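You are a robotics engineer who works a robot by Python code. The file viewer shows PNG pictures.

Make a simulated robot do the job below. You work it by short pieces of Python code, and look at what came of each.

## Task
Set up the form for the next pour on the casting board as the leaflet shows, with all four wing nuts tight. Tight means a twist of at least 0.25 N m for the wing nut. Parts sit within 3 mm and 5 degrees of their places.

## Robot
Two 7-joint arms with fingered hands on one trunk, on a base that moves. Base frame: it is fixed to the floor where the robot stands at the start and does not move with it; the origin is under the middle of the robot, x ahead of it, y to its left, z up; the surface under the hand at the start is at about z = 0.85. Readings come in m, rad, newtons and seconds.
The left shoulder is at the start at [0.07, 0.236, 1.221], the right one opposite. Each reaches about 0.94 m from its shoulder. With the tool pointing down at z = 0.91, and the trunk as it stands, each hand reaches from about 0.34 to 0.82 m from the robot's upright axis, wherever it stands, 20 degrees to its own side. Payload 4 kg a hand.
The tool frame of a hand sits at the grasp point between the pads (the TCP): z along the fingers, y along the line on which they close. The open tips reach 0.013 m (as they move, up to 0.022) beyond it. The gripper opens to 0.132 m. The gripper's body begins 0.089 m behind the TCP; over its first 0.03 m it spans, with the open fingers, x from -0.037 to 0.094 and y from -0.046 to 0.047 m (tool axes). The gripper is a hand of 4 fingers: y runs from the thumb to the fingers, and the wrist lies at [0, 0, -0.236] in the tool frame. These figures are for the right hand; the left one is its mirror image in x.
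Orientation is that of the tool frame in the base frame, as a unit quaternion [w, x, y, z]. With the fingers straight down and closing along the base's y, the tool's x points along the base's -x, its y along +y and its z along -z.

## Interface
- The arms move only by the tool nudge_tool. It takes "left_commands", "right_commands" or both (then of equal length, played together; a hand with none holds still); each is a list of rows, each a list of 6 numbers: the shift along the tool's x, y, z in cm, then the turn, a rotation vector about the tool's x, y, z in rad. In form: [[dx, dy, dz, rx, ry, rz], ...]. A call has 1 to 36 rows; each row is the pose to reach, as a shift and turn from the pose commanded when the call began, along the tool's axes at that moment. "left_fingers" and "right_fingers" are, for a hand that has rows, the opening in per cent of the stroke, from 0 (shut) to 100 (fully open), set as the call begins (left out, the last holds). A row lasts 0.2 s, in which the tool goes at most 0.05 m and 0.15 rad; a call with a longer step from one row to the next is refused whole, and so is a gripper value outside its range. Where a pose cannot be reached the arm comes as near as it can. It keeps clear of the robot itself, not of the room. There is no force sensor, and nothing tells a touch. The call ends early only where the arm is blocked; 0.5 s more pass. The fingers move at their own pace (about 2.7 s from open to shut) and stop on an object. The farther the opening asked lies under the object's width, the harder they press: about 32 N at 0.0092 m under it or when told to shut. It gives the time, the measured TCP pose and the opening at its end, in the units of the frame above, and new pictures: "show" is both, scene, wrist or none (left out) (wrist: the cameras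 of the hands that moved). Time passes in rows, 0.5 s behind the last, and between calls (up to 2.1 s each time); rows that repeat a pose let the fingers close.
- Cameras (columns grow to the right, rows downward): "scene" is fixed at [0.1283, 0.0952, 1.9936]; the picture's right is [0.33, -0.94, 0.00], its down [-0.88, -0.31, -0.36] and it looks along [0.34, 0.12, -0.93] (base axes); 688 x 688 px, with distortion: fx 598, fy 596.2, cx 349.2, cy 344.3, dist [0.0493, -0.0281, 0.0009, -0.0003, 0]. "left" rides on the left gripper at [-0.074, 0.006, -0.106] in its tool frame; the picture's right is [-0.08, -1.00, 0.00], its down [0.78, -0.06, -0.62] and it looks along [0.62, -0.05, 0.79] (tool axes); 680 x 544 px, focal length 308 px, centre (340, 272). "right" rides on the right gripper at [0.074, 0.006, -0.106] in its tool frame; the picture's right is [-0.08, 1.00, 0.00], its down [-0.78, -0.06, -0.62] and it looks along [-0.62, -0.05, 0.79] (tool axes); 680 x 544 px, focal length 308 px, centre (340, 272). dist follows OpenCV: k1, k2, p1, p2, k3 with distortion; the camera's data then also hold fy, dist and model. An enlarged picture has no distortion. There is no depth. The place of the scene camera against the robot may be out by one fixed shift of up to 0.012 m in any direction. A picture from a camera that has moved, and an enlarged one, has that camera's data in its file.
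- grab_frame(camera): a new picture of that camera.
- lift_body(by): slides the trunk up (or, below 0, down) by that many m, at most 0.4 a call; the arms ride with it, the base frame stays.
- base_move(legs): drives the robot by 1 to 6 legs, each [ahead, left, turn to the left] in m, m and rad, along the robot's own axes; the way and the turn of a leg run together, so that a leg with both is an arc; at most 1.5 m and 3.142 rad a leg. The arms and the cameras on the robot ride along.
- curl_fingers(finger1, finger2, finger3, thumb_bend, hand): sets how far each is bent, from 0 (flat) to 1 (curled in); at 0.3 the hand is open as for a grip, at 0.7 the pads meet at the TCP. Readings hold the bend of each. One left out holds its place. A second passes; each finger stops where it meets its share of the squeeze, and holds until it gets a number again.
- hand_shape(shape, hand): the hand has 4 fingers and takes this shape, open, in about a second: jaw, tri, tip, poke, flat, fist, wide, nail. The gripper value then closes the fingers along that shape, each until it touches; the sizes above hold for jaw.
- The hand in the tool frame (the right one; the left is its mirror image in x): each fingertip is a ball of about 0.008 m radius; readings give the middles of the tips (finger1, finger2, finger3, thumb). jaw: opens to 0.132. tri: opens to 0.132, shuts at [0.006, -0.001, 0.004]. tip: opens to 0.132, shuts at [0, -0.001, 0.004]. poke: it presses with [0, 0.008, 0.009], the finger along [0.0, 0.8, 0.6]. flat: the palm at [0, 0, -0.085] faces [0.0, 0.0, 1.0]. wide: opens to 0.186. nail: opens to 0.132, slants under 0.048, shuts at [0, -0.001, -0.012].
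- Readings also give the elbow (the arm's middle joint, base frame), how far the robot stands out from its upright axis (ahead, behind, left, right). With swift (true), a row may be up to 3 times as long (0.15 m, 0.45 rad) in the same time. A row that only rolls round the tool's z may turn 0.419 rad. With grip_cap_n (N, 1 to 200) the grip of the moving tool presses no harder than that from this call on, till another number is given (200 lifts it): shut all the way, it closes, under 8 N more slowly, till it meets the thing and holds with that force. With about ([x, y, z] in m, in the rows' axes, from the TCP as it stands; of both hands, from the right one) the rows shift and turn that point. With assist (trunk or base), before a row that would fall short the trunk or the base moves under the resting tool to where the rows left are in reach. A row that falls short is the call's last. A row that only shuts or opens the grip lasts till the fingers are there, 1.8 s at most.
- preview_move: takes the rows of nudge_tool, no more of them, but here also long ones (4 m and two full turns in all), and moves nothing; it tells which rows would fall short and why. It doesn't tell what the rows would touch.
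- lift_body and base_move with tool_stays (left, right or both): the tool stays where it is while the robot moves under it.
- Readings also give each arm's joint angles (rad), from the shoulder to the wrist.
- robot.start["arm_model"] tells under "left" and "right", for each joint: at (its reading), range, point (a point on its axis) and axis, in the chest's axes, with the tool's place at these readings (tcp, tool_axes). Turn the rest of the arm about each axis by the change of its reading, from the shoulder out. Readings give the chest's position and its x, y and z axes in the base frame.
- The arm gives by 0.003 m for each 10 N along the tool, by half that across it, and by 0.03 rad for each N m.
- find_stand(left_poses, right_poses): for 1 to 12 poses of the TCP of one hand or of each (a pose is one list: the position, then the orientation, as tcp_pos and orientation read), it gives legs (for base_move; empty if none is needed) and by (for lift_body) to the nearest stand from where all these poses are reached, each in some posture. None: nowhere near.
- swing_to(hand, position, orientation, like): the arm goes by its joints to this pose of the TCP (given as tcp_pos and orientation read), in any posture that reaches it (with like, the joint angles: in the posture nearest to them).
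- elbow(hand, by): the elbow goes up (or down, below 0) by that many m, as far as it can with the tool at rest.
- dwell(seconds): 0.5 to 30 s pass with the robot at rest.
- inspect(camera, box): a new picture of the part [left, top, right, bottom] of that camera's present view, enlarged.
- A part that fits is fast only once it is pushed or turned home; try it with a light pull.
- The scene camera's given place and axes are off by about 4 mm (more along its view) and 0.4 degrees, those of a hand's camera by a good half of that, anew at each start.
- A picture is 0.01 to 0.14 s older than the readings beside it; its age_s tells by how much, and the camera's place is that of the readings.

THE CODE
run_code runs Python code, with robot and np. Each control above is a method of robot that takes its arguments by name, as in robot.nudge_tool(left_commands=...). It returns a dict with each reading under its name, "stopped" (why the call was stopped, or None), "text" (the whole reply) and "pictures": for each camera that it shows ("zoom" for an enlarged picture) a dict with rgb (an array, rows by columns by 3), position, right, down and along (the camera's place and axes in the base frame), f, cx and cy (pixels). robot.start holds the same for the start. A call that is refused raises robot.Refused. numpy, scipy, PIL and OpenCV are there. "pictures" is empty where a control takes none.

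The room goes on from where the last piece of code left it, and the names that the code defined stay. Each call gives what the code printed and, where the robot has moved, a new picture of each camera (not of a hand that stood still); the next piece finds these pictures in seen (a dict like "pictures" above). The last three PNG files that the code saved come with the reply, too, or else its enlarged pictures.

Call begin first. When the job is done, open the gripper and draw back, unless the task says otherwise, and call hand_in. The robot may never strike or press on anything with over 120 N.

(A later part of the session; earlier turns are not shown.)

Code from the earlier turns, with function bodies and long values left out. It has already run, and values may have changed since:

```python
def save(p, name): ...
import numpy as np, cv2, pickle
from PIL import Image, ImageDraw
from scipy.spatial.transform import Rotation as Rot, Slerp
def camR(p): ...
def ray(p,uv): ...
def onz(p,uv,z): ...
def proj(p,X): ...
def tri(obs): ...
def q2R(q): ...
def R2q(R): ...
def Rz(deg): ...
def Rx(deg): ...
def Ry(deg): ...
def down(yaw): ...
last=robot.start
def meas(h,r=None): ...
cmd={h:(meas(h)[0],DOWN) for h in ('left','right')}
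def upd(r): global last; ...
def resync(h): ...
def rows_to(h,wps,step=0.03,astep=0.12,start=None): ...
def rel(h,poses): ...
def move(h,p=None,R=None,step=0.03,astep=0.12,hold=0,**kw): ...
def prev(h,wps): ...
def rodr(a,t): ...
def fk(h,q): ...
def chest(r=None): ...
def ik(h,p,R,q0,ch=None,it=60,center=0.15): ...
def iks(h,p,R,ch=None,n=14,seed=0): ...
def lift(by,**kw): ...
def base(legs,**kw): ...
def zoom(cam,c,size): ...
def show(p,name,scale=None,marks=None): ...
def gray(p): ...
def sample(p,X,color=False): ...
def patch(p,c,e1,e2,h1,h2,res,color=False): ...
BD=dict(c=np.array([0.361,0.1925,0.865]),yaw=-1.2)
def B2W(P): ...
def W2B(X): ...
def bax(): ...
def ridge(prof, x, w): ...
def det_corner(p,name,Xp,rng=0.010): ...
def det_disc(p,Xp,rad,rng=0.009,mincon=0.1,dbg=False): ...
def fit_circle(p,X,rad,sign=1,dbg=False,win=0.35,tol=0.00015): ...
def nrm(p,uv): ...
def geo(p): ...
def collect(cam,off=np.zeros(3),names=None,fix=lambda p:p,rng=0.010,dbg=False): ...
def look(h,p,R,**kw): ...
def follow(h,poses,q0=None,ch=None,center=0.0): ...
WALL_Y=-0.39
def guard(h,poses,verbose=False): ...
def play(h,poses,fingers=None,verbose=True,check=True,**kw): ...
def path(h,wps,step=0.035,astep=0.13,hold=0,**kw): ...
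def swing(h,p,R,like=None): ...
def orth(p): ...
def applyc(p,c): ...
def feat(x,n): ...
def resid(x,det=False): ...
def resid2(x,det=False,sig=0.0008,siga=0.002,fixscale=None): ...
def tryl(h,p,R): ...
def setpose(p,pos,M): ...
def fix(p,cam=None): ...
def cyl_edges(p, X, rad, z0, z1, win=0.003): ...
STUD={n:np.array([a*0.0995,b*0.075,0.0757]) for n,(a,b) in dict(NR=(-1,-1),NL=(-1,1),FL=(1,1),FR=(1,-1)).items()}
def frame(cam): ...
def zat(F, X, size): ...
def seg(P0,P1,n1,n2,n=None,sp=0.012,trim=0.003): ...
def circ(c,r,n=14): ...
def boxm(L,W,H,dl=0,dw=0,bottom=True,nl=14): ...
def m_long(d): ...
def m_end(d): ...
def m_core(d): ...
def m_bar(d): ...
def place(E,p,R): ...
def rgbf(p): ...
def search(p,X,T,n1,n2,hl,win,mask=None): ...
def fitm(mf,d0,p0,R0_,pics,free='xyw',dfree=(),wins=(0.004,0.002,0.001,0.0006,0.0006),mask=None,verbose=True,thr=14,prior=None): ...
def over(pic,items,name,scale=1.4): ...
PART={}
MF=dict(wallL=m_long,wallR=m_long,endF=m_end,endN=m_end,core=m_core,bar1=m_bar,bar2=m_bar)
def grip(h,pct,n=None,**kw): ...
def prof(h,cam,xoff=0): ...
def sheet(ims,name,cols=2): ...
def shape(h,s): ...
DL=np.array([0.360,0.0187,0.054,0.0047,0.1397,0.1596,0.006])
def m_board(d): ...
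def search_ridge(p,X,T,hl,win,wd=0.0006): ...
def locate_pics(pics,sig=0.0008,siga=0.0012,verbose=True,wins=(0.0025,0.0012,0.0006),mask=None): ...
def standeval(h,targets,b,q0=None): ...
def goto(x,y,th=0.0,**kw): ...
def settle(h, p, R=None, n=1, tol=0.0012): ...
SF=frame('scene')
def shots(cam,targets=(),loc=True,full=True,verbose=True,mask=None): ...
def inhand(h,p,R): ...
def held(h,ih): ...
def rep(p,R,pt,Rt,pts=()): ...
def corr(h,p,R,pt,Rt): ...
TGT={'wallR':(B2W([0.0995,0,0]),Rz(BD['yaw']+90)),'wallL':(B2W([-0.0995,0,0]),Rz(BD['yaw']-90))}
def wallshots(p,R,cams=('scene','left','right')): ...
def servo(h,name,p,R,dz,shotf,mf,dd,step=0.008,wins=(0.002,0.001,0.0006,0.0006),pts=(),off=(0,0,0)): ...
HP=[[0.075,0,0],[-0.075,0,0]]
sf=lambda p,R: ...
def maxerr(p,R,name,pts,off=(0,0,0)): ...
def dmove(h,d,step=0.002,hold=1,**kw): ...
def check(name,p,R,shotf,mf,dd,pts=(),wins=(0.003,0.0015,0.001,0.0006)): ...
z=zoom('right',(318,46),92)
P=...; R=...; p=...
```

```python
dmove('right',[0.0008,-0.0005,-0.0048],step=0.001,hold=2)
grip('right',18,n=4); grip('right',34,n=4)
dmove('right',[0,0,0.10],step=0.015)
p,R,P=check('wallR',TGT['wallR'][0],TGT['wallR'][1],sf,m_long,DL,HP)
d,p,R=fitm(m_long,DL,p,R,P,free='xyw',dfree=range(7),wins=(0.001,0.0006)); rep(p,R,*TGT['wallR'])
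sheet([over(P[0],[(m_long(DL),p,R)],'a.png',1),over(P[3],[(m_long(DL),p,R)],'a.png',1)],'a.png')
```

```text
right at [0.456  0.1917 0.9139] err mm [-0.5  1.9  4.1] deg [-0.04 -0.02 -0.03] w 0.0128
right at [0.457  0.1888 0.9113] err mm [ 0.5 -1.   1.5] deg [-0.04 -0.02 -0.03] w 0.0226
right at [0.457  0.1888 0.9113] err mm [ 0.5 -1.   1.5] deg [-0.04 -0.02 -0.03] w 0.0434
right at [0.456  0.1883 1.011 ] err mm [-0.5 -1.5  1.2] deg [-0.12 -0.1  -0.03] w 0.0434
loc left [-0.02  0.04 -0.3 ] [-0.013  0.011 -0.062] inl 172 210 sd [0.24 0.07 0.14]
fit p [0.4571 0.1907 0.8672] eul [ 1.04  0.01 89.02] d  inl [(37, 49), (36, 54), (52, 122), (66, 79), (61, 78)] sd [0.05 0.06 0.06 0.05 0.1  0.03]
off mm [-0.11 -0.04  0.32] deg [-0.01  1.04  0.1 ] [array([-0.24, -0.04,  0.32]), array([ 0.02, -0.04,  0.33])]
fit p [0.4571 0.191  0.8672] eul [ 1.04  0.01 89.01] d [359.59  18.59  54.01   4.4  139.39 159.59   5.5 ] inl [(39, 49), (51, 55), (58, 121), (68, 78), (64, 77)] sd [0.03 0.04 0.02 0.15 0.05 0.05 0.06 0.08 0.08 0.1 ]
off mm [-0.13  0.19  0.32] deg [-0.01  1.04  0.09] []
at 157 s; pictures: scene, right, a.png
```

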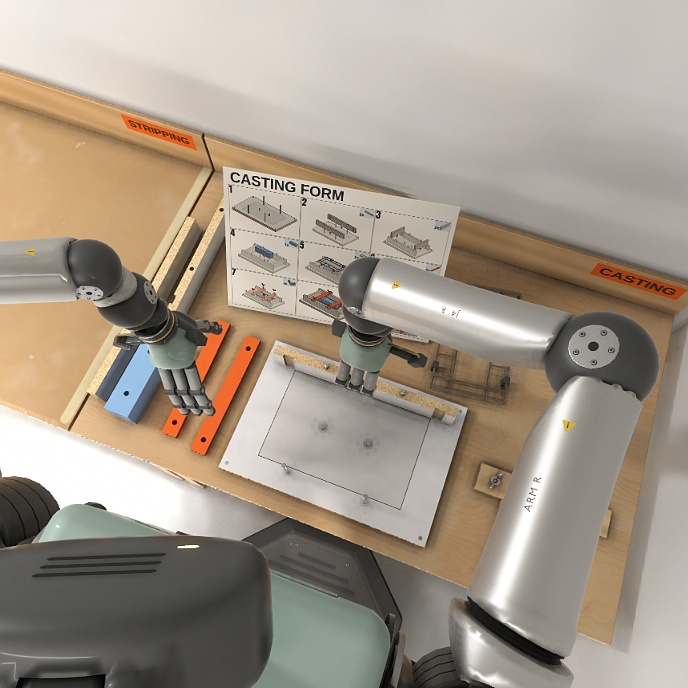

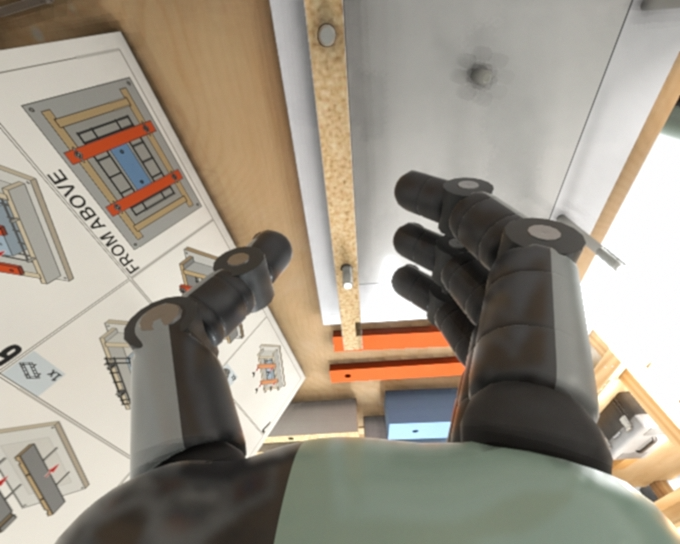

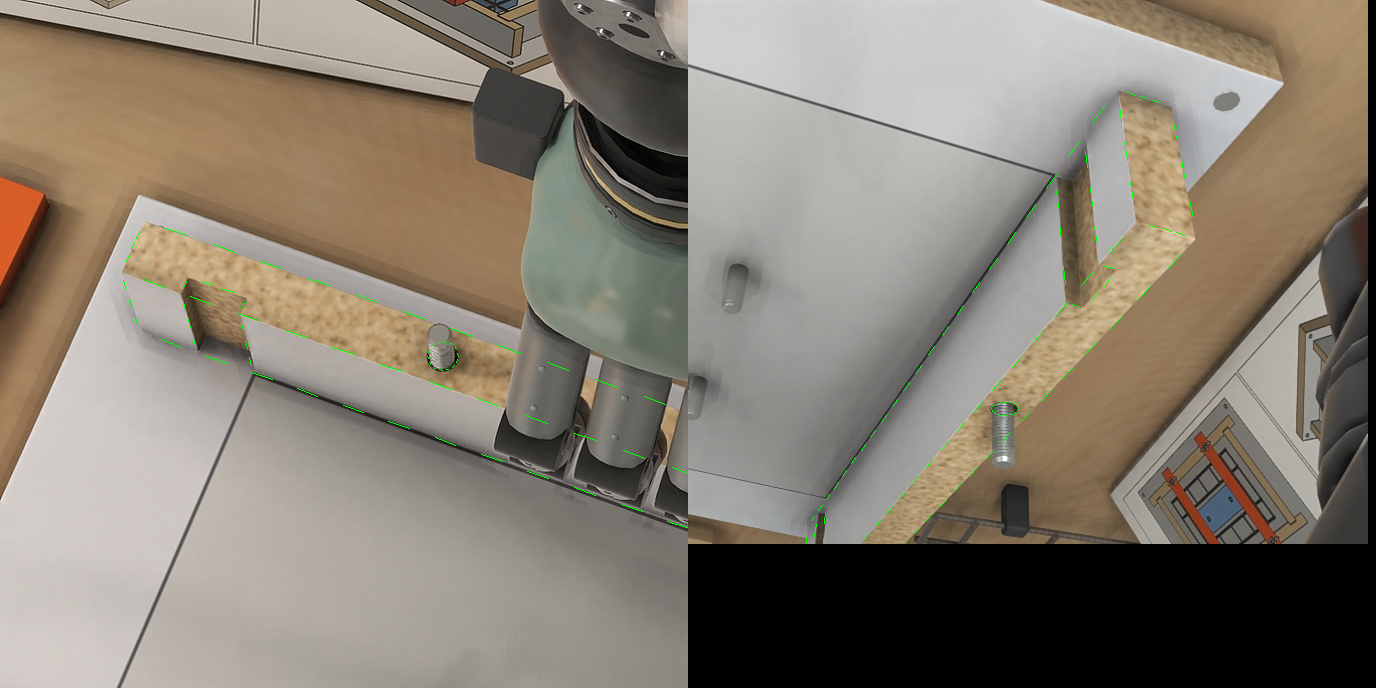

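```python
PART['wallR']=(DL,)+TGT['wallR']
def hand_spheres(h,w,shape='jaw'):
    s=(w-0.029)/0.030; L=lambda a,b:np.array(a)+(np.array(b)-np.array(a))*s
    s2=min(s,2.2); L2=lambda a,b:np.array(a)+(np.array(b)-np.array(a))*s2
    th=[((-0.030,-0.092),0.013),(L2((-0.052,-0.046),(-0.059,-0.050)),0.0115),(L((-0.0335,-0.016),(-0.045,-0.0175)),0.010),((-w/2-0.0095,0.004),0.009),((-w/2-0.012,0.011),0.004)]
    fi=[((0.032,-0.098),0.012),(L2((0.049,-0.047),(0.056,-0.051)),0.0105),(L((0.038,-0.014),(0.050,-0.016)),0.0095),((w/2+0.008,0.005),0.0085),((w/2+0.011,0.011),0.0045)]
    fo=[((0.032,-0.098),0.012),((0.068,-0.062),0.0105),((0.088,-0.036),0.0095),((0.103,-0.011),0.010)]
    S_=[]
    ch=[(0,th),(0,fi)]+[(x,fi if shape=='jaw' else fo) for x in(-0.023,0.023)]
    for x,c in ch:
        for (a,ra),(b,rb) in zip(c[:-1],c[1:]):
            for t in np.linspace(0,1,5): S_.append([x,*(np.array(a)*(1-t)+np.array(b)*t),ra*(1-t)+rb*t])
    for x in(-0.012,0.012):
        for y_ in(-0.02,0.02):
            for z in(-0.11,-0.135): S_.append([x,y_,z,0.028])
    for z in(-0.16,-0.19): S_.append([0,0,z,0.042])
    S_.append([0,0,-0.236,0.055]); sg=1 if h=='right' else -1
    S_+=[[sg*0.078,0.006,-0.112,0.02],[sg*0.055,0.006,-0.13,0.015],[-sg*0.045,0,-0.16,0.02]]
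    return np.array(S_)
OBS={}
def obox(name,c,R,half): OBS[name]=(np.array(c,float),R,np.array(half,float))
def setparts():
    for n,(d,p,R) in PART.items():
        if n in MF and not n.startswith('nut'): obox(n,p+R.apply([0,0,d[2]/2]),R,np.array(d[:3])/2)
DE=np.array([0.189,0.018,0.054]); DC=np.array([0.17,0.05,0.054,0.0,0.0,0.00485]); DBAR=np.array([0.25,0.03,0.012,0.005,0.0996]); ZT=0.849
for n,dd in (('wallL',DL),('endF',DE),('endN',DE),('core',DC),('bar1',DBAR),('bar2',DBAR)):
    d,p,R=PART[n]; PART[n]=(dd,np.array([p[0],p[1],ZT]),R)
setparts()
lBL,lBR,lTR,lTL=map(np.array,([0.5439,0.5169,0.85],[0.6014,0.0989,0.848],[0.7473,0.1211,1.1122],[0.6882,0.5356,1.1149]))
e1=(lBL-lBR+lTL-lTR)/2; e2=(lTL-lBL+lTR-lBR)/2; n_=np.cross(e1,e2); Rl=Rot.align_vectors([e1/np.linalg.norm(e1),e2/np.linalg.norm(e2)],[[1,0,0],[0,1,0]])[0]
obox('leaf',(lBL+lBR+lTR+lTL)/4+[0.003,0,-0.001],Rl,[np.linalg.norm(e1)/2+0.001,np.linalg.norm(e2)/2,0.004])
obox('table',[0.52,0.6,ZT-0.02],Rz(-1),[0.33,0.97,0.02]); obox('lip',[0.86,0.6,0.9],Rz(-1),[0.012,0.97,0.06]); obox('side',[0.3,WALL_Y-0.1,1],Rz(0),[2,0.1,1]); obox('back',[0.975,0.6,1],Rz(-1),[0.1,2,1])
obox('board',BD['c']-[0,0,0.009],Rz(BD['yaw']),[0.135,0.2,0.009])
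for n in STUD: obox('stud'+n,B2W(STUD[n]*[1,1,0.5]),Rz(0),[0.004,0.004,0.038])
obox('rack',[0.368,-0.187,0.87],Rz(-1),[0.03,0.125,0.025])
c1,c2=onz(SF,(433,390),0.875),onz(SF,(521,294),0.875); print(c1,c2); obox('mesh',[(c1[0]+c2[0])/2,(c1[1]+c2[1])/2,0.868],Rz(8),[0.125,0.078,0.02])
def clear(h,poses,w,ignore=(),shape='jaw',top=4,extra=None):
    S_=hand_spheres(h,w,shape)
    if extra is not None: S_=np.r_[S_,extra]
    best={}
    for p,R in poses:
        X=p+R.apply(S_[:,:3])
        for n,(c,Q,hf) in OBS.items():
            if n in ignore: continue
            q=np.abs(Q.inv().apply(X-c))-hf; d=np.linalg.norm(np.maximum(q,0),axis=1)+np.minimum(q.max(1),0)-S_[:,3]; i=d.argmin()
            if n not in best or d[i]<best[n][0]: best[n]=(d[i],S_[i,:3])
    o=sorted(best.items(),key=lambda a:a[1][0])[:top]
    print('clear',[(n,round(d*1000,1),tuple(float(v) for v in (s*1000).round())) for n,(d,s) in o]); return o[0][1][0]
d,p,R=PART['wallL']
G=np.array([p[0],p[1]-0.0007,0.896]); 
for w in (0.030,0.034): clear('left',[(G+[0,0,z],down(180.27)) for z in np.arange(0,0.16,0.01)],w,top=5)
T=[(G,down(180)),(G+[0,0,0.13],down(180))]
for b in [(-0.03,0.2,0,1.38),(-0.04,0.3,0,1.38),(-0.06,0.35,0,1.38)]:
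    o=standeval('left',T,b); print(b,[(round(e,3),round(mg.min(),2),el.round(2),round(q[3],2)) for q,e,mg,el in o])
T=[(B2W([-0.0995,0,0.045]),down(89)),(B2W([-0.0995,0,0.16]),down(89))]
for b in [(-0.12,0.2,0,1.38),(-0.15,0.2,0,1.38),(-0.18,0.2,0,1.38),(-0.15,0.3,0,1.38)]:
    o=standeval('left',T,b); print(b,[(round(e,3),round(mg.min(),2),el.round(2),round(q[3],2)) for q,e,mg,el in o])
    o=standeval('right',[([0.30,-0.04,1.03],Rx(15)*down(100))],b); print('   R',[(round(e,3),round(mg.min(),2),el.round(2),round(q[3],2)) for q,e,mg,el in o])
```

```text
[0.4981 0.0636 0.875 ] [ 0.7552 -0.0467  0.875 ]
clear [('endF', np.float64(3.4), (0.0, -32.0, -11.0)), ('wallL', np.float64(5.5), (0.0, -24.0, 4.0)), ('leaf', np.float64(5.7), (23.0, 49.0, -47.0)), ('table', np.float64(31.5), (0.0, 26.0, 11.0)), ('bar2', np.float64(128.1), (-23.0, 35.0, -9.0))]
clear [('endF', np.float64(1.9), (0.0, -33.0, -11.0)), ('leaf', np.float64(4.8), (23.0, 50.0, -48.0)), ('wallL', np.float64(7.5), (0.0, -27.0, 4.0)), ('table', np.float64(31.5), (0.0, 28.0, 11.0)), ('bar2', np.float64(127.6), (-23.0, 32.0, -5.0))]
(-0.03, 0.2, 0, 1.38) [(np.float64(0.0), np.float64(0.11), array([0.37, 0.52, 1.3 ]), np.float64(0.4)), (np.float64(0.0), np.float64(0.22), array([0.36, 0.57, 1.41]), np.float64(0.75))]
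(-0.04, 0.3, 0, 1.38) [(np.float64(0.0), np.float64(0.27), array([0.37, 0.57, 1.3 ]), np.float64(0.41)), (np.float64(0.0), np.float64(0.27), array([0.36, 0.63, 1.41]), np.float64(0.84))]
(-0.06, 0.35, 0, 1.38) [(np.float64(0.03), np.float64(0.0), array([0.35, 0.58, 1.29]), np.float64(0.34)), (np.float64(0.0), np.float64(0.2), array([0.36, 0.62, 1.4 ]), np.float64(0.66))]
(-0.12, 0.2, 0, 1.38) [(np.float64(0.0), np.float64(0.4), array([0.3 , 0.42, 1.38]), np.float64(1.86)), (np.float64(0.0), np.float64(0.44), array([0.28, 0.44, 1.48]), np.float64(2.04))]
   R [(np.float64(0.0), np.float64(0.35), array([ 0.13, -0.33,  1.43]), np.float64(2.16))]
(-0.15, 0.2, 0, 1.38) [(np.float64(0.0), np.float64(0.39), array([0.27, 0.43, 1.39]), np.float64(1.78)), (np.float64(0.0), np.float64(0.45), array([0.25, 0.44, 1.48]), np.float64(1.95))]
   R [(np.float64(0.0), np.float64(0.35), array([ 0.12, -0.32,  1.44]), np.float64(2.06))]
(-0.18, 0.2, 0, 1.38) [(np.float64(0.0), np.float64(0.38), array([0.24, 0.42, 1.39]), np.float64(1.69)), (np.float64(0.0), np.float64(0.46), array([0.22, 0.44, 1.48]), np.float64(1.86))]
   R [(np.float64(0.0), np.float64(0.34), array([ 0.11, -0.3 ,  1.44]), np.float64(1.96))]
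(-0.15, 0.3, 0, 1.38) [(np.float64(0.0), np.float64(0.26), array([0.26, 0.46, 1.33]), np.float64(1.47)), (np.float64(0.0), np.float64(0.26), array([0.26, 0.46, 1.43]), np.float64(1.66))]
   R [(np.float64(0.0), np.float64(0.29), array([ 0.06, -0.25,  1.42]), np.float64(1.95))]
at 157 s; pictures: none, as the robot has not moved
```

```python
path('right',[([0.44,0.16,1.08],down(89)),([0.41,0.04,1.10],down(89))],fingers=100)
move('left',[0.42,0.52,1.08],down(180),fingers=23)
goto(-0.02,0.28)
wps=[([0.56,0.612,1.03],down(180.27)),([0.625,0.609,0.965],down(180.27)),([0.6485,0.602,0.93],down(180.27))]
clear('left',rows_to('left',wps,0.01),0.031)
path('left',wps,step=0.015,hold=2)
LF=frame('left'); P=[LF,zat(LF,[0.58,0.62,0.9],0.1),zat(LF,[0.72,0.61,0.9],0.12)]
d,p,R=fitm(m_long,*PART['wallL'],P,free='xyzw'); fitm(m_end,*PART['endF'],P,free='xyzw')
print(last['left_joint angles'])
over(LF,[(m_long(DL),p,R)],'a.png');
```

```text
right at [0.409  0.0376 1.0992] err mm [-1.  -2.4 -0.8] deg [-0.16  0.   -0.13] w 0.1313
left at [0.4206 0.5205 1.0811] err mm [0.6 0.5 1.1] deg [-0.23  0.    0.23] w 0.0311
base [-0.0192, 0.2811, -0.004] out [0.527, 0.288, 0.605, 0.494]
elbowR [0.3206, -0.1412, 1.4992]
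clear [('leaf', np.float64(14.5), (-23.0, 49.0, -47.0)), ('wallL', np.float64(16.9), (23.0, 24.0, 5.0)), ('endF', np.float64(17.6), (0.0, -28.0, 11.0)), ('table', np.float64(65.5), (0.0, 26.0, 11.0))]
left at [0.6475 0.6009 0.9313] err mm [-1.  -1.1  1.3] deg [0.23 0.12 0.19] w 0.0316
fit p [0.6477 0.6005 0.8493] eul [0.   0.   0.13] d  inl [(63, 66), (28, 28), (42, 42)] sd [0.05 0.03 0.07 0.03]
fit p [0.5876 0.6537 0.8469] eul [ 0.   0.  -0.1] d  inl [(16, 27), (15, 24), (3, 3)] sd [0.56 0.25 0.54 0.13]
[1.538, 0.405, -2.189, 0.827, -1.059, 0.382, 0.541]
at 169 s; pictures: scene, right, left, a.png
```

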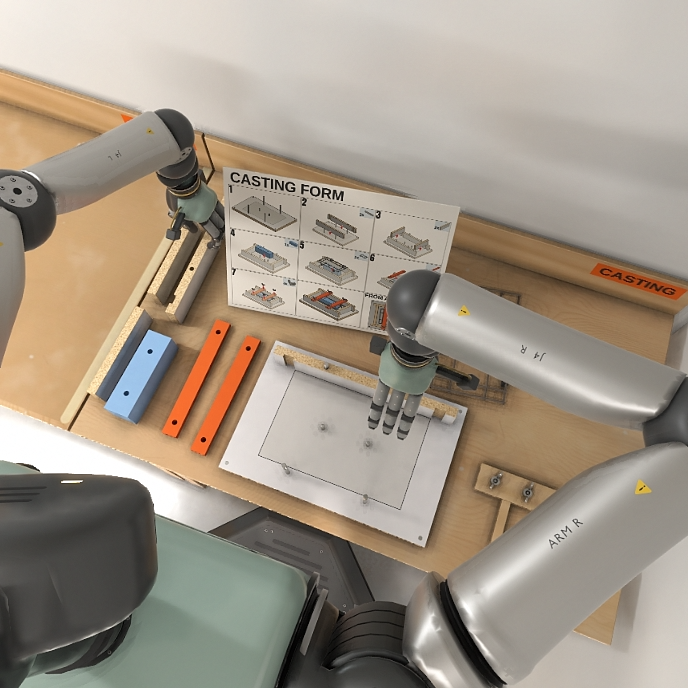

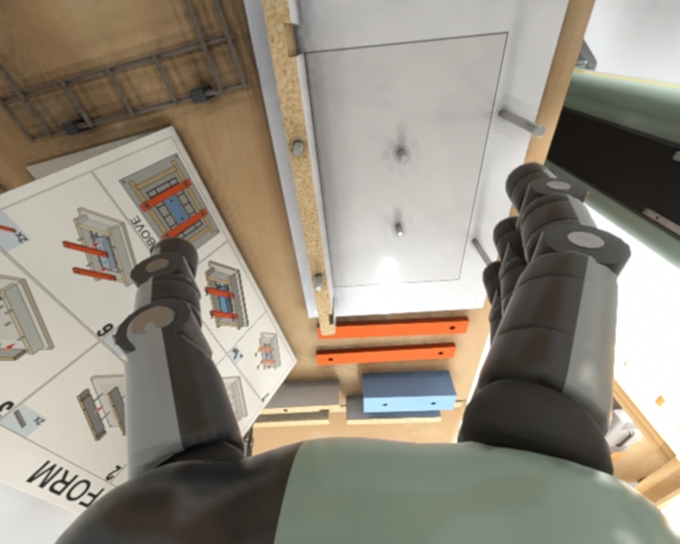

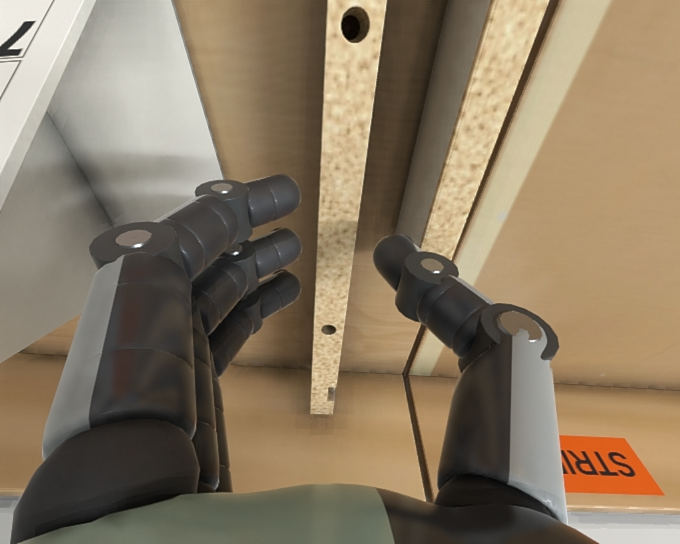

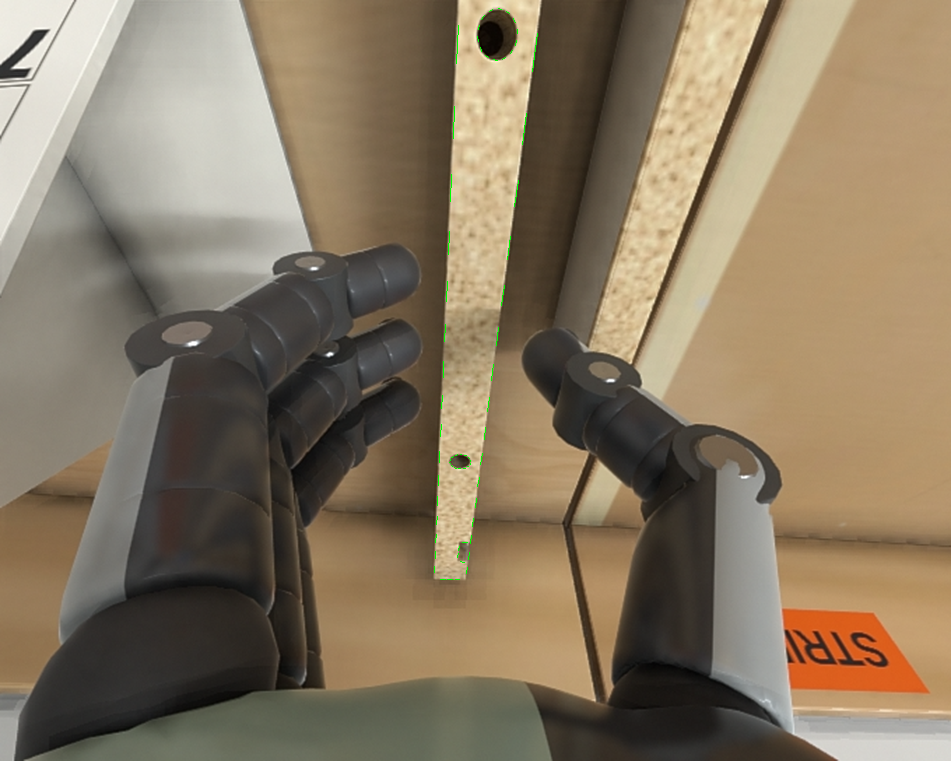

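```python
G=np.array([0.6485,0.6003,0.8965])
move('left',G,down(180.2),step=0.006,hold=1)
show(frame('left'),'a.png')
grip('left',16,n=3); grip('left',0,n=5); print(last['left_fingertips'])
move('left',G+[0,0,0.015],step=0.005,hold=2)
```

```text
left at [0.6488 0.5996 0.8971] err mm [ 0.3 -0.7  0.6] deg [ 0.23  0.23 -0.09] w 0.0316
left at [0.6489 0.5997 0.8976] err mm [ 0.4 -0.6  1.1] deg [0.23 0.11 0.03] w 0.0207
left at [0.6489 0.5994 0.8972] err mm [ 0.4 -0.9  0.7] deg [ 0.23  0.23 -0.09] w 0.0147
[[-0.0219, 0.0145, 0.0055], [-0.0002, 0.0132, 0.0051], [0.0228, 0.0144, 0.005], [-0.0001, -0.0162, 0.0025]]
left at [0.6476 0.5985 0.9118] err mm [-0.9 -1.8  0.3] deg [0.23 0.11 0.03] w 0.0147
at 175 s; pictures: scene, left, a.png
```

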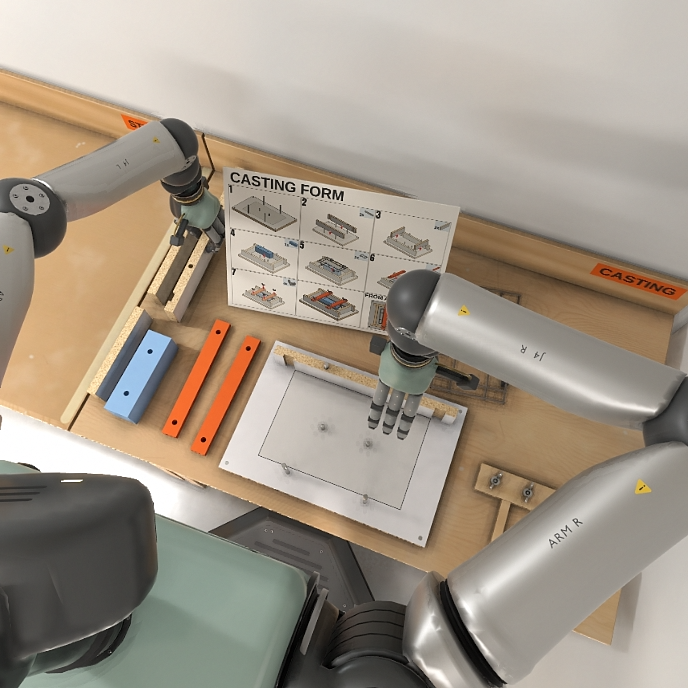

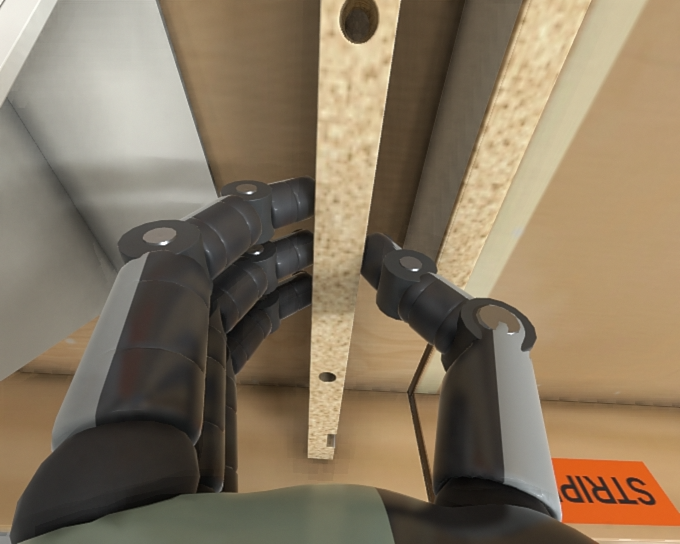

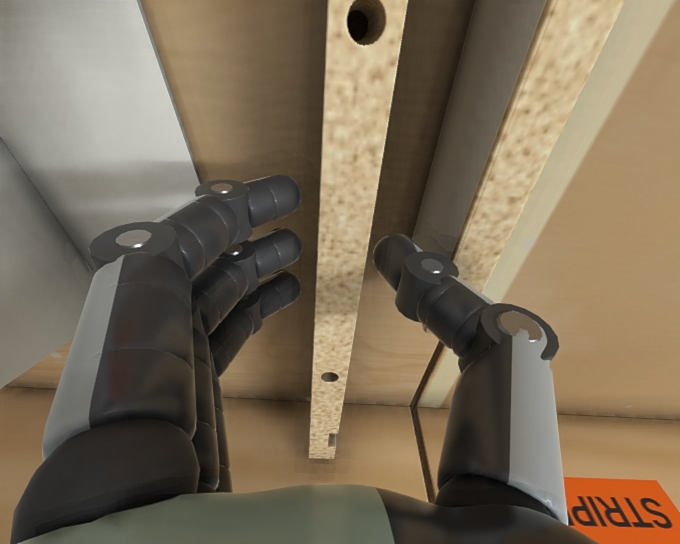

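```python
def part_spheres(d,ih,r=None):
    L,W,H=d[:3]; r=r or min(W,H)/2; pts=[]
    for x in np.linspace(-L/2+r,L/2-r,int(L/r/1.5)+2):
        for y_ in ({-W/2+r,W/2-r}):
            for z in ({r,H-r}): pts.append([x,y_,z])
    X=ih[0]+ih[1].apply(pts); return np.c_[X,np.full(len(X),r)]
ih=inhand('left',PART['wallL'][1]+[0,0,0.015],PART['wallL'][2]); ex=part_spheres(DL,ih)
wps=[([0.640,0.611,0.975],down(180.2)),([0.56,0.615,1.02],down(180.2)),([0.45,0.60,1.04],down(180.2))]
clear('left',rows_to('left',wps,0.01),0.015,ignore=['wallL','table'],extra=ex)
path('left',wps,step=0.015,hold=1)
ihL=ih
a0=meas('left')
goto(-0.15,0.30)
move('right',[0.33,-0.035,1.04],Rx(12)*down(97),step=0.025,hold=1); print(last['right_elbow'])
wps=[([0.32,0.45,1.04],down(88.92)),(B2W([-0.0995,0,0.155]),down(88.92))]
clear('left',rows_to('left',wps,0.01),0.015,ignore=['wallL'],extra=ex)
path('left',wps,step=0.02,astep=0.09,hold=2)
```

```text
clear [('endF', np.float64(19.4), (0.0, -18.0, 8.0)), ('leaf', np.float64(19.6), (-23.0, 46.0, -45.0)), ('lip', np.float64(20.8), (171.0, -1.0, 38.0)), ('endN', np.float64(37.0), (-171.0, -0.0, 38.0))]
left at [0.4484 0.5986 1.0409] err mm [-1.6 -1.4  0.9] deg [0.23 0.11 0.03] w 0.0147
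base [-0.1553, 0.3002, 0.003] out [0.526, 0.288, 0.594, 0.497]
elbowR [0.1898, -0.1217, 1.4963]
right at [ 0.3295 -0.0344  1.0416] err mm [-0.5  0.6  1.6] deg [-0.04 -0.16 -0.01] w 0.1313
[0.0848, -0.2363, 1.427]
clear [('studNR', np.float64(31.6), (79.0, -0.0, 38.0)), ('studNL', np.float64(31.6), (-79.0, -0.0, 38.0)), ('wallR', np.float64(79.2), (171.0, -1.0, 38.0)), ('core', np.float64(86.2), (-171.0, -0.0, 38.0))]
left at [0.2594 0.192  1.0203] err mm [ 1.2 -2.5 -1.6] deg [ 0.08  0.08 -0.05] w 0.0147
at 192 s; pictures: scene, right, left
```

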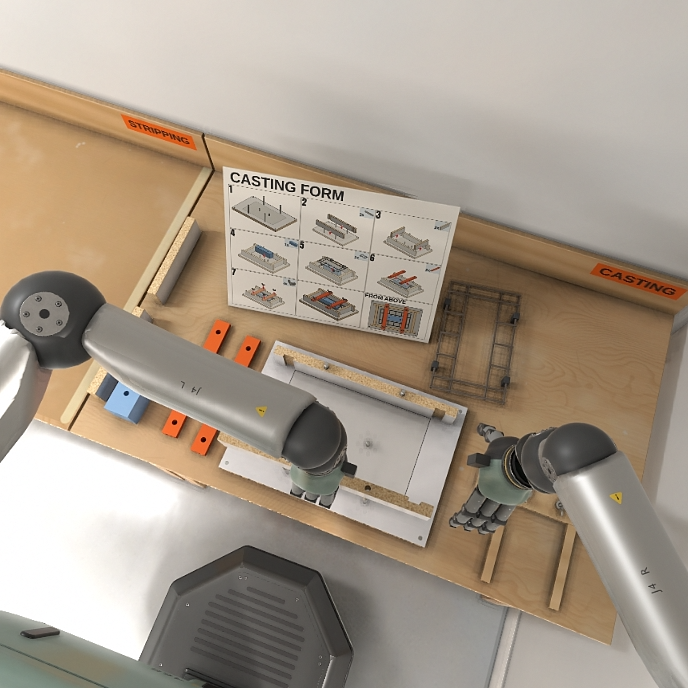

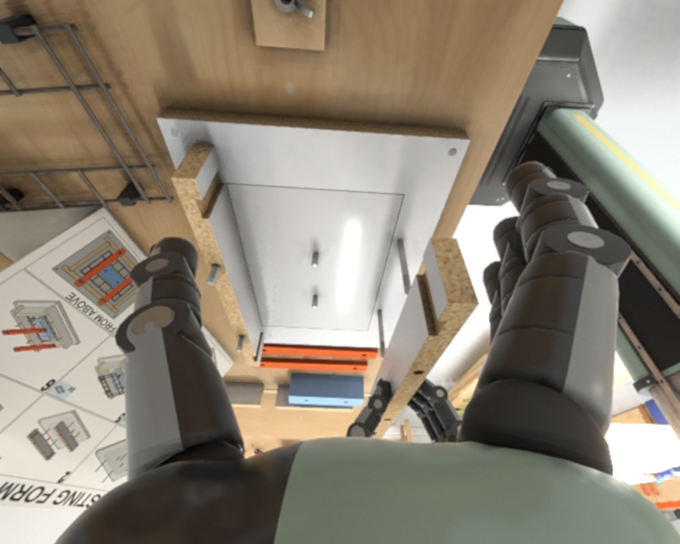

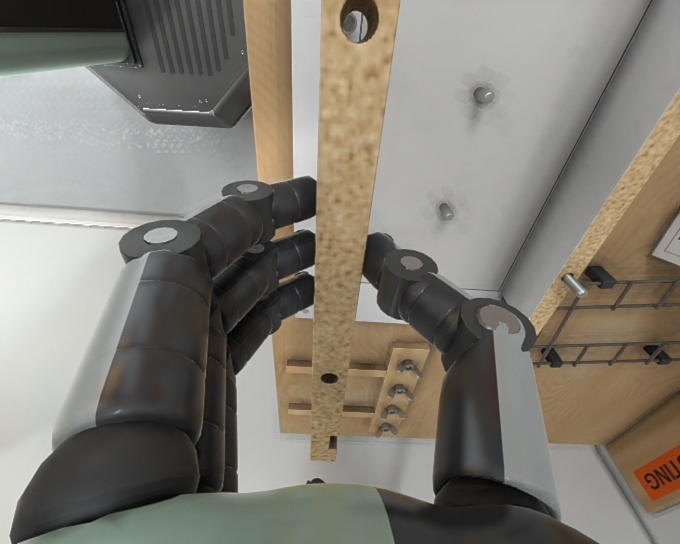

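```python
DL=np.array([0.360,0.0187,0.054,0.0047,0.1396,0.1596,0.0058])
def sf2(p,R):
    w=lambda x,z:p+R.apply([x,0,z])
    return shots('scene',[(w(0.11,0.03),0.18),(w(-0.13,0.03),0.14)],full=False)+shots('right',[(w(0.11,0.01),0.2),(w(-0.05,0.03),0.18),(B2W([0.05,-0.14,0]),0.2)])
p,R=held('left',ihL)
P=sf2(p,R)
d,p,R=fitm(m_long,DL,p,R,P,free='xyzuvw',wins=(0.005,0.003,0.002,0.001,0.0006,0.0006)); rep(p,R,*TGT['wallL'],HP)
sheet([over(q,[(m_long(DL),p,R)],'a.png',1) for q in (P[0],P[1],P[3],P[4])],'a.png')
```

```text
loc right [ 0.9  -1.45  0.12] [0.048 0.013 0.007] inl 198 264 sd [0.23 0.06 0.12]
fit p [0.261  0.193  0.9721] eul [  1.16  -0.72 -90.48] d  inl [(46, 46), (20, 21), (66, 121), (94, 102), (82, 88), (0, 0)] sd [0.04 0.05 0.04 0.04 0.09 0.02]
off mm [  2.74  -1.45 105.17] deg [-0.72 -1.16  0.61] [array([  3.53,  -1.44, 106.11]), array([  1.96,  -1.46, 104.22])]
at 192 s; pictures: a.png
```

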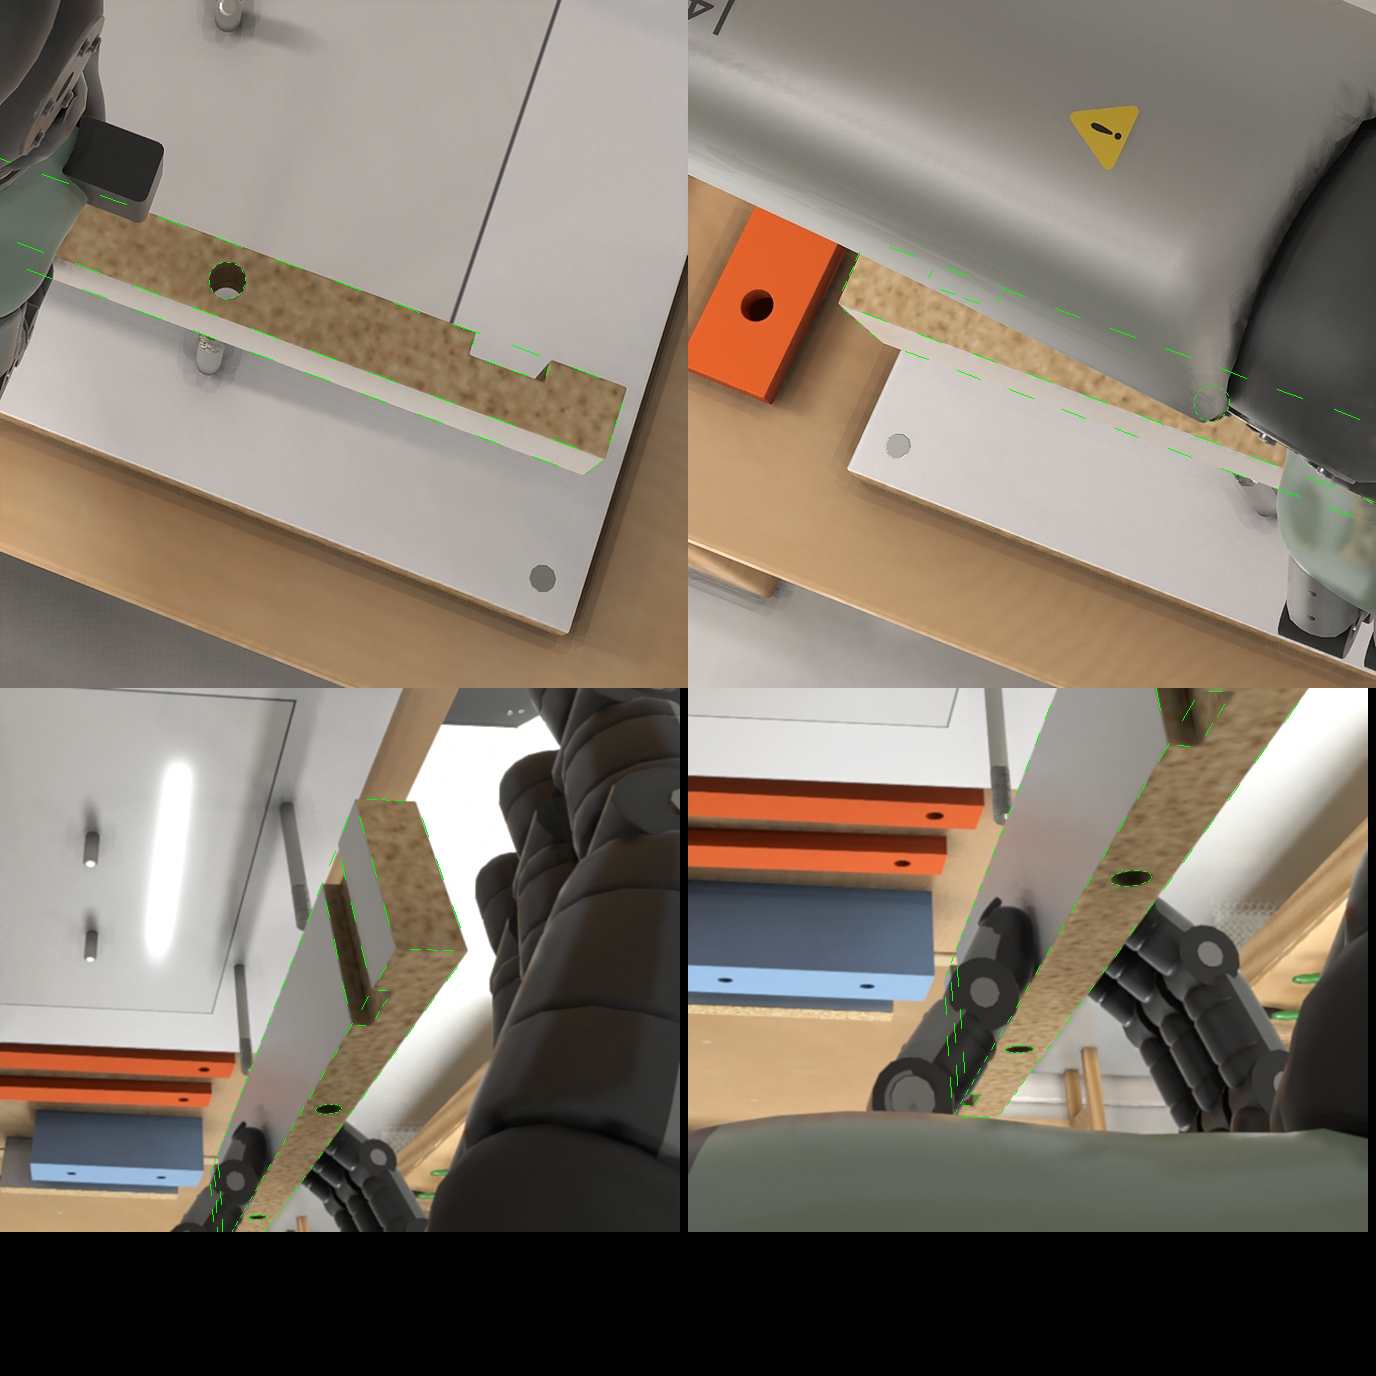

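```python
def servo(h,name,p,R,dz,shotf,mf,dd,step=0.008,wins=(0.002,0.001,0.0006,0.0006),pts=(),off=(0,0,0),gain=1.0):
    pt,Rt=TGT[name]; pt=pt+np.array([0,0,dz])+Rz(BD['yaw']).apply(off)
    pg=p+(pt-p)*gain; pg[2]=pt[2]; Rg=Rot.from_rotvec((Rt*R.inv()).as_rotvec()*gain)*R
    a,A=corr(h,p,R,pg,Rg); move(h,a,A,step=step,hold=2)
    P=shotf(pg,Rg); d,p,R=fitm(mf,dd,pg,Rg,P,free='xyzuvw',wins=wins); rep(p,R,*TGT[name],pts)
    return p,R,P
p,R,P=servo('left','wallL',p,R,0.082,sf2,m_long,DL,pts=HP)
for i in range(4):
    p,R,P=servo('left','wallL',p,R,0.079,sf2,m_long,DL,pts=HP,gain=0.65)
    if maxerr(p,R,'wallL',HP)<0.0006: break
z=zoom('left',(358,46),92)
sheet([Image.fromarray(z['rgb']),over(P[3],[(m_long(DL),p,R)],'a.png',1)],'a.png')
```

```text
left at [0.2567 0.1939 0.9975] err mm [ 0.2 -1.5 -1.3] deg [ 0.08 -0.18  0.07] w 0.0147
loc right [ 0.3  -0.56  0.02] [-0.05  -0.028 -0.045] inl 196 235 sd [0.22 0.05 0.12]
fit p [0.2586 0.1947 0.9483] eul [  0.26  -0.12 -91.01] d  inl [(47, 47), (29, 29), (49, 112), (69, 72), (81, 86), (0, 0)] sd [0.04 0.05 0.04 0.04 0.09 0.02]
off mm [ 0.33  0.16 81.44] deg [-0.12 -0.26  0.07] [array([ 0.42,  0.16, 81.6 ]), array([ 0.24,  0.16, 81.28])]
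left at [0.257  0.1936 0.9959] err mm [ 0.5 -1.6 -0.5] deg [-0.   -0.35  0.11] w 0.0144
loc right [ 0.37 -0.47 -0.06] [-0.049 -0.029 -0.043] inl 194 232 sd [0.23 0.05 0.12]
fit p [0.2578 0.1944 0.9454] eul [ -0.46  -0.12 -91.2 ] d  inl [(47, 48), (27, 28), (53, 116), (68, 72), (77, 78), (0, 0)] sd [0.04 0.05 0.04 0.04 0.09 0.02]
off mm [-0.41 -0.1  78.53] deg [-0.12  0.46 -0.12] [array([-0.57, -0.1 , 78.69]), array([-0.26, -0.1 , 78.37])]
at 194 s; pictures: scene, left, a.png
```

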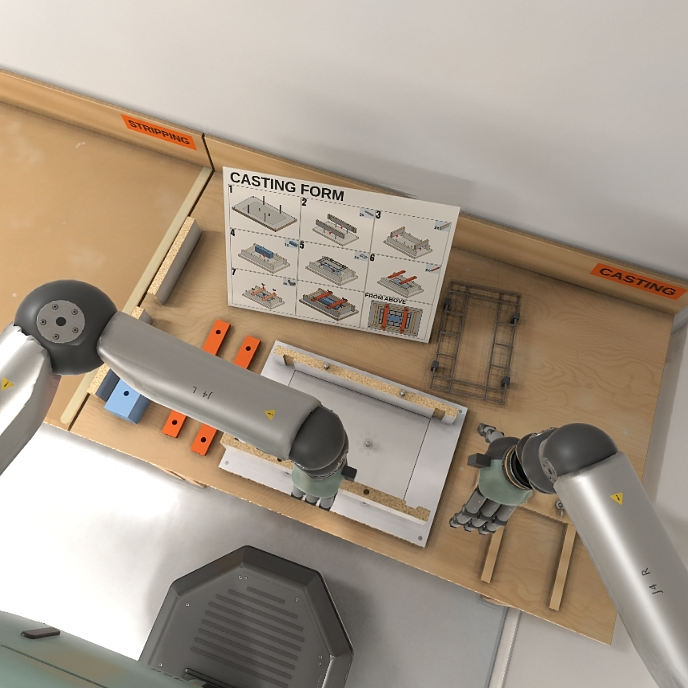

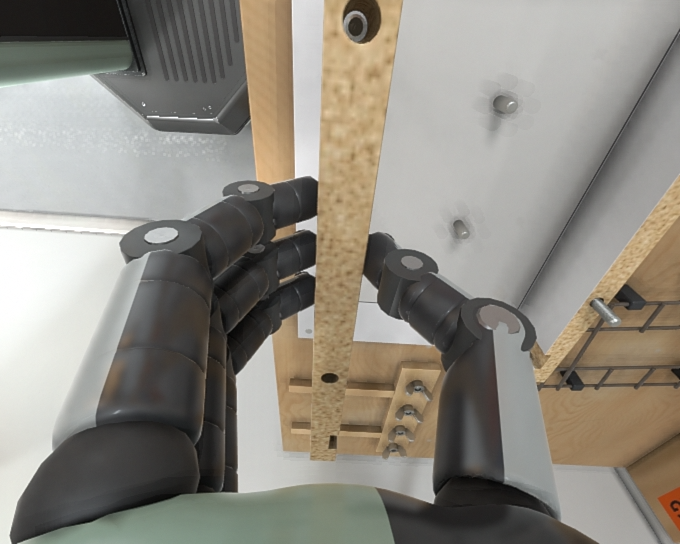

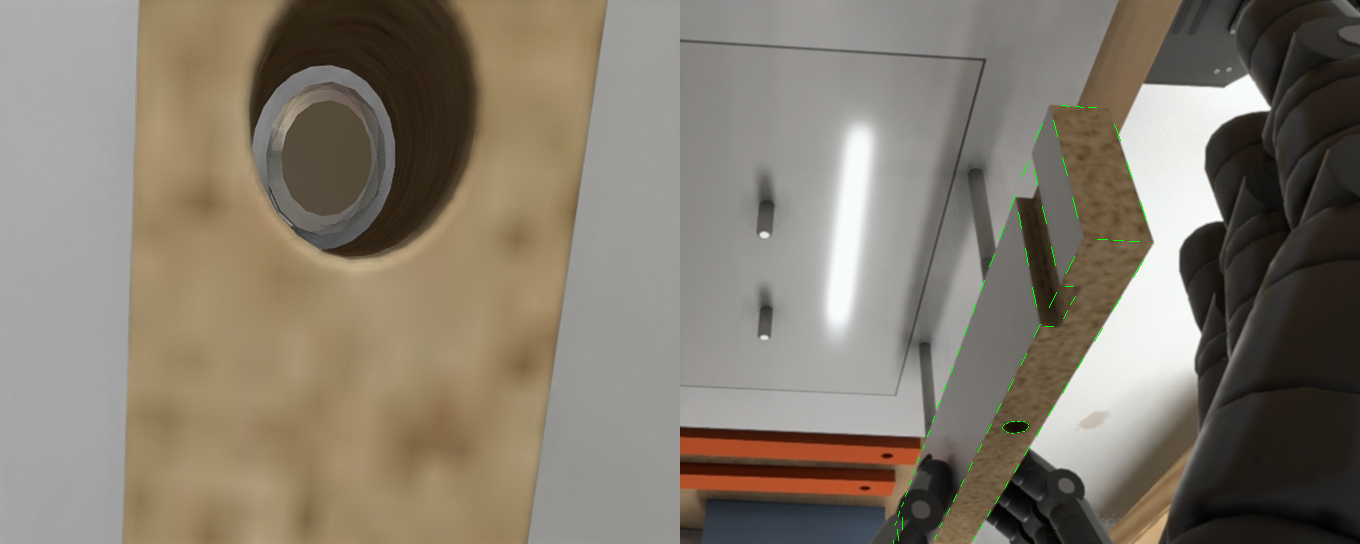

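```python
for dz in (0.010,0.021,0.022,0.022):
    dmove('left',[0,0,-dz],step=0.0015 if dz<0.015 else 0.003)
    z0=p[2]-dz
    p,R,P=check('wallL',p+[0,0,-dz],R,sf2,m_long,DL,HP)
    if p[2]-z0>0.0025: print('lag'); break
sheet([over(P[0],[(m_long(DL),p,R)],'a.png',1),over(P[3],[(m_long(DL),p,R)],'a.png',1)],'a.png')
```

```text
left at [0.256  0.1937 0.9855] err mm [-0.5 -1.5 -0.9] deg [-0.   -0.35  0.11] w 0.0144
loc right [ 0.34 -0.53 -0.06] [-0.049 -0.029 -0.046] inl 201 237 sd [0.22 0.05 0.12]
fit p [0.2587 0.1943 0.9366] eul [ -0.54  -0.2  -91.18] d  inl [(47, 48), (30, 30), (50, 113), (51, 72), (58, 80), (0, 0)] sd [0.05 0.05 0.05 0.05 0.1  0.02]
off mm [ 0.47 -0.25 69.72] deg [-0.2   0.54 -0.1 ] [array([ 0.34, -0.25, 69.98]), array([ 0.59, -0.25, 69.46])]
left at [0.2563 0.1928 0.9654] err mm [-0.2 -2.4  0. ] deg [-0.08 -0.27  0.11] w 0.0144
loc right [ 0.42 -0.47 -0.06] [-0.05  -0.023 -0.039] inl 201 248 sd [0.22 0.05 0.12]
fit p [0.2575 0.1942 0.9156] eul [ -0.95  -0.12 -91.23] d  inl [(46, 48), (37, 38), (40, 103), (59, 63), (67, 72), (0, 0)] sd [0.05 0.05 0.05 0.05 0.1  0.02]
off mm [-0.78 -0.35 48.66] deg [-0.12  0.95 -0.15] [array([-0.98, -0.35, 48.82]), array([-0.59, -0.35, 48.51])]
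left at [0.2558 0.1937 0.943 ] err mm [-0.7 -1.5 -0.4] deg [ 0.   -0.19  0.11] w 0.0144
loc right [ 0.4  -0.48 -0.13] [-0.044 -0.021 -0.044] inl 189 217 sd [0.23 0.05 0.11]
fit p [0.2573 0.1946 0.8939] eul [ -0.77  -0.2  -91.06] d  inl [(47, 47), (42, 44), (57, 106), (60, 61), (59, 65), (0, 0)] sd [0.04 0.05 0.05 0.06 0.09 0.02]
off mm [-0.96  0.1  26.99] deg [-0.2   0.77  0.03] [array([-0.92,  0.1 , 27.26]), array([-0.99,  0.1 , 26.73])]
left at [0.2568 0.1931 0.9208] err mm [ 0.3 -2.1 -0.6] deg [ 0.   -0.19  0.11] w 0.0143
loc right [ 0.34 -0.37 -0.16] [-0.046 -0.027 -0.056] inl 194 247 sd [0.24 0.06 0.12]
fit p [0.2584 0.1943 0.8715] eul [ -0.77   0.13 -91.07] d  inl [(39, 45), (35, 41), (38, 99), (47, 67), (38, 56), (0, 2)] sd [0.04 0.07 0.08 0.08 0.1  0.02]
off mm [ 0.15 -0.2   4.6 ] deg [0.13 0.77 0.01] [array([ 0.16, -0.2 ,  4.43]), array([ 0.13, -0.2 ,  4.77])]
at 202 s; pictures: scene, left, a.png
```

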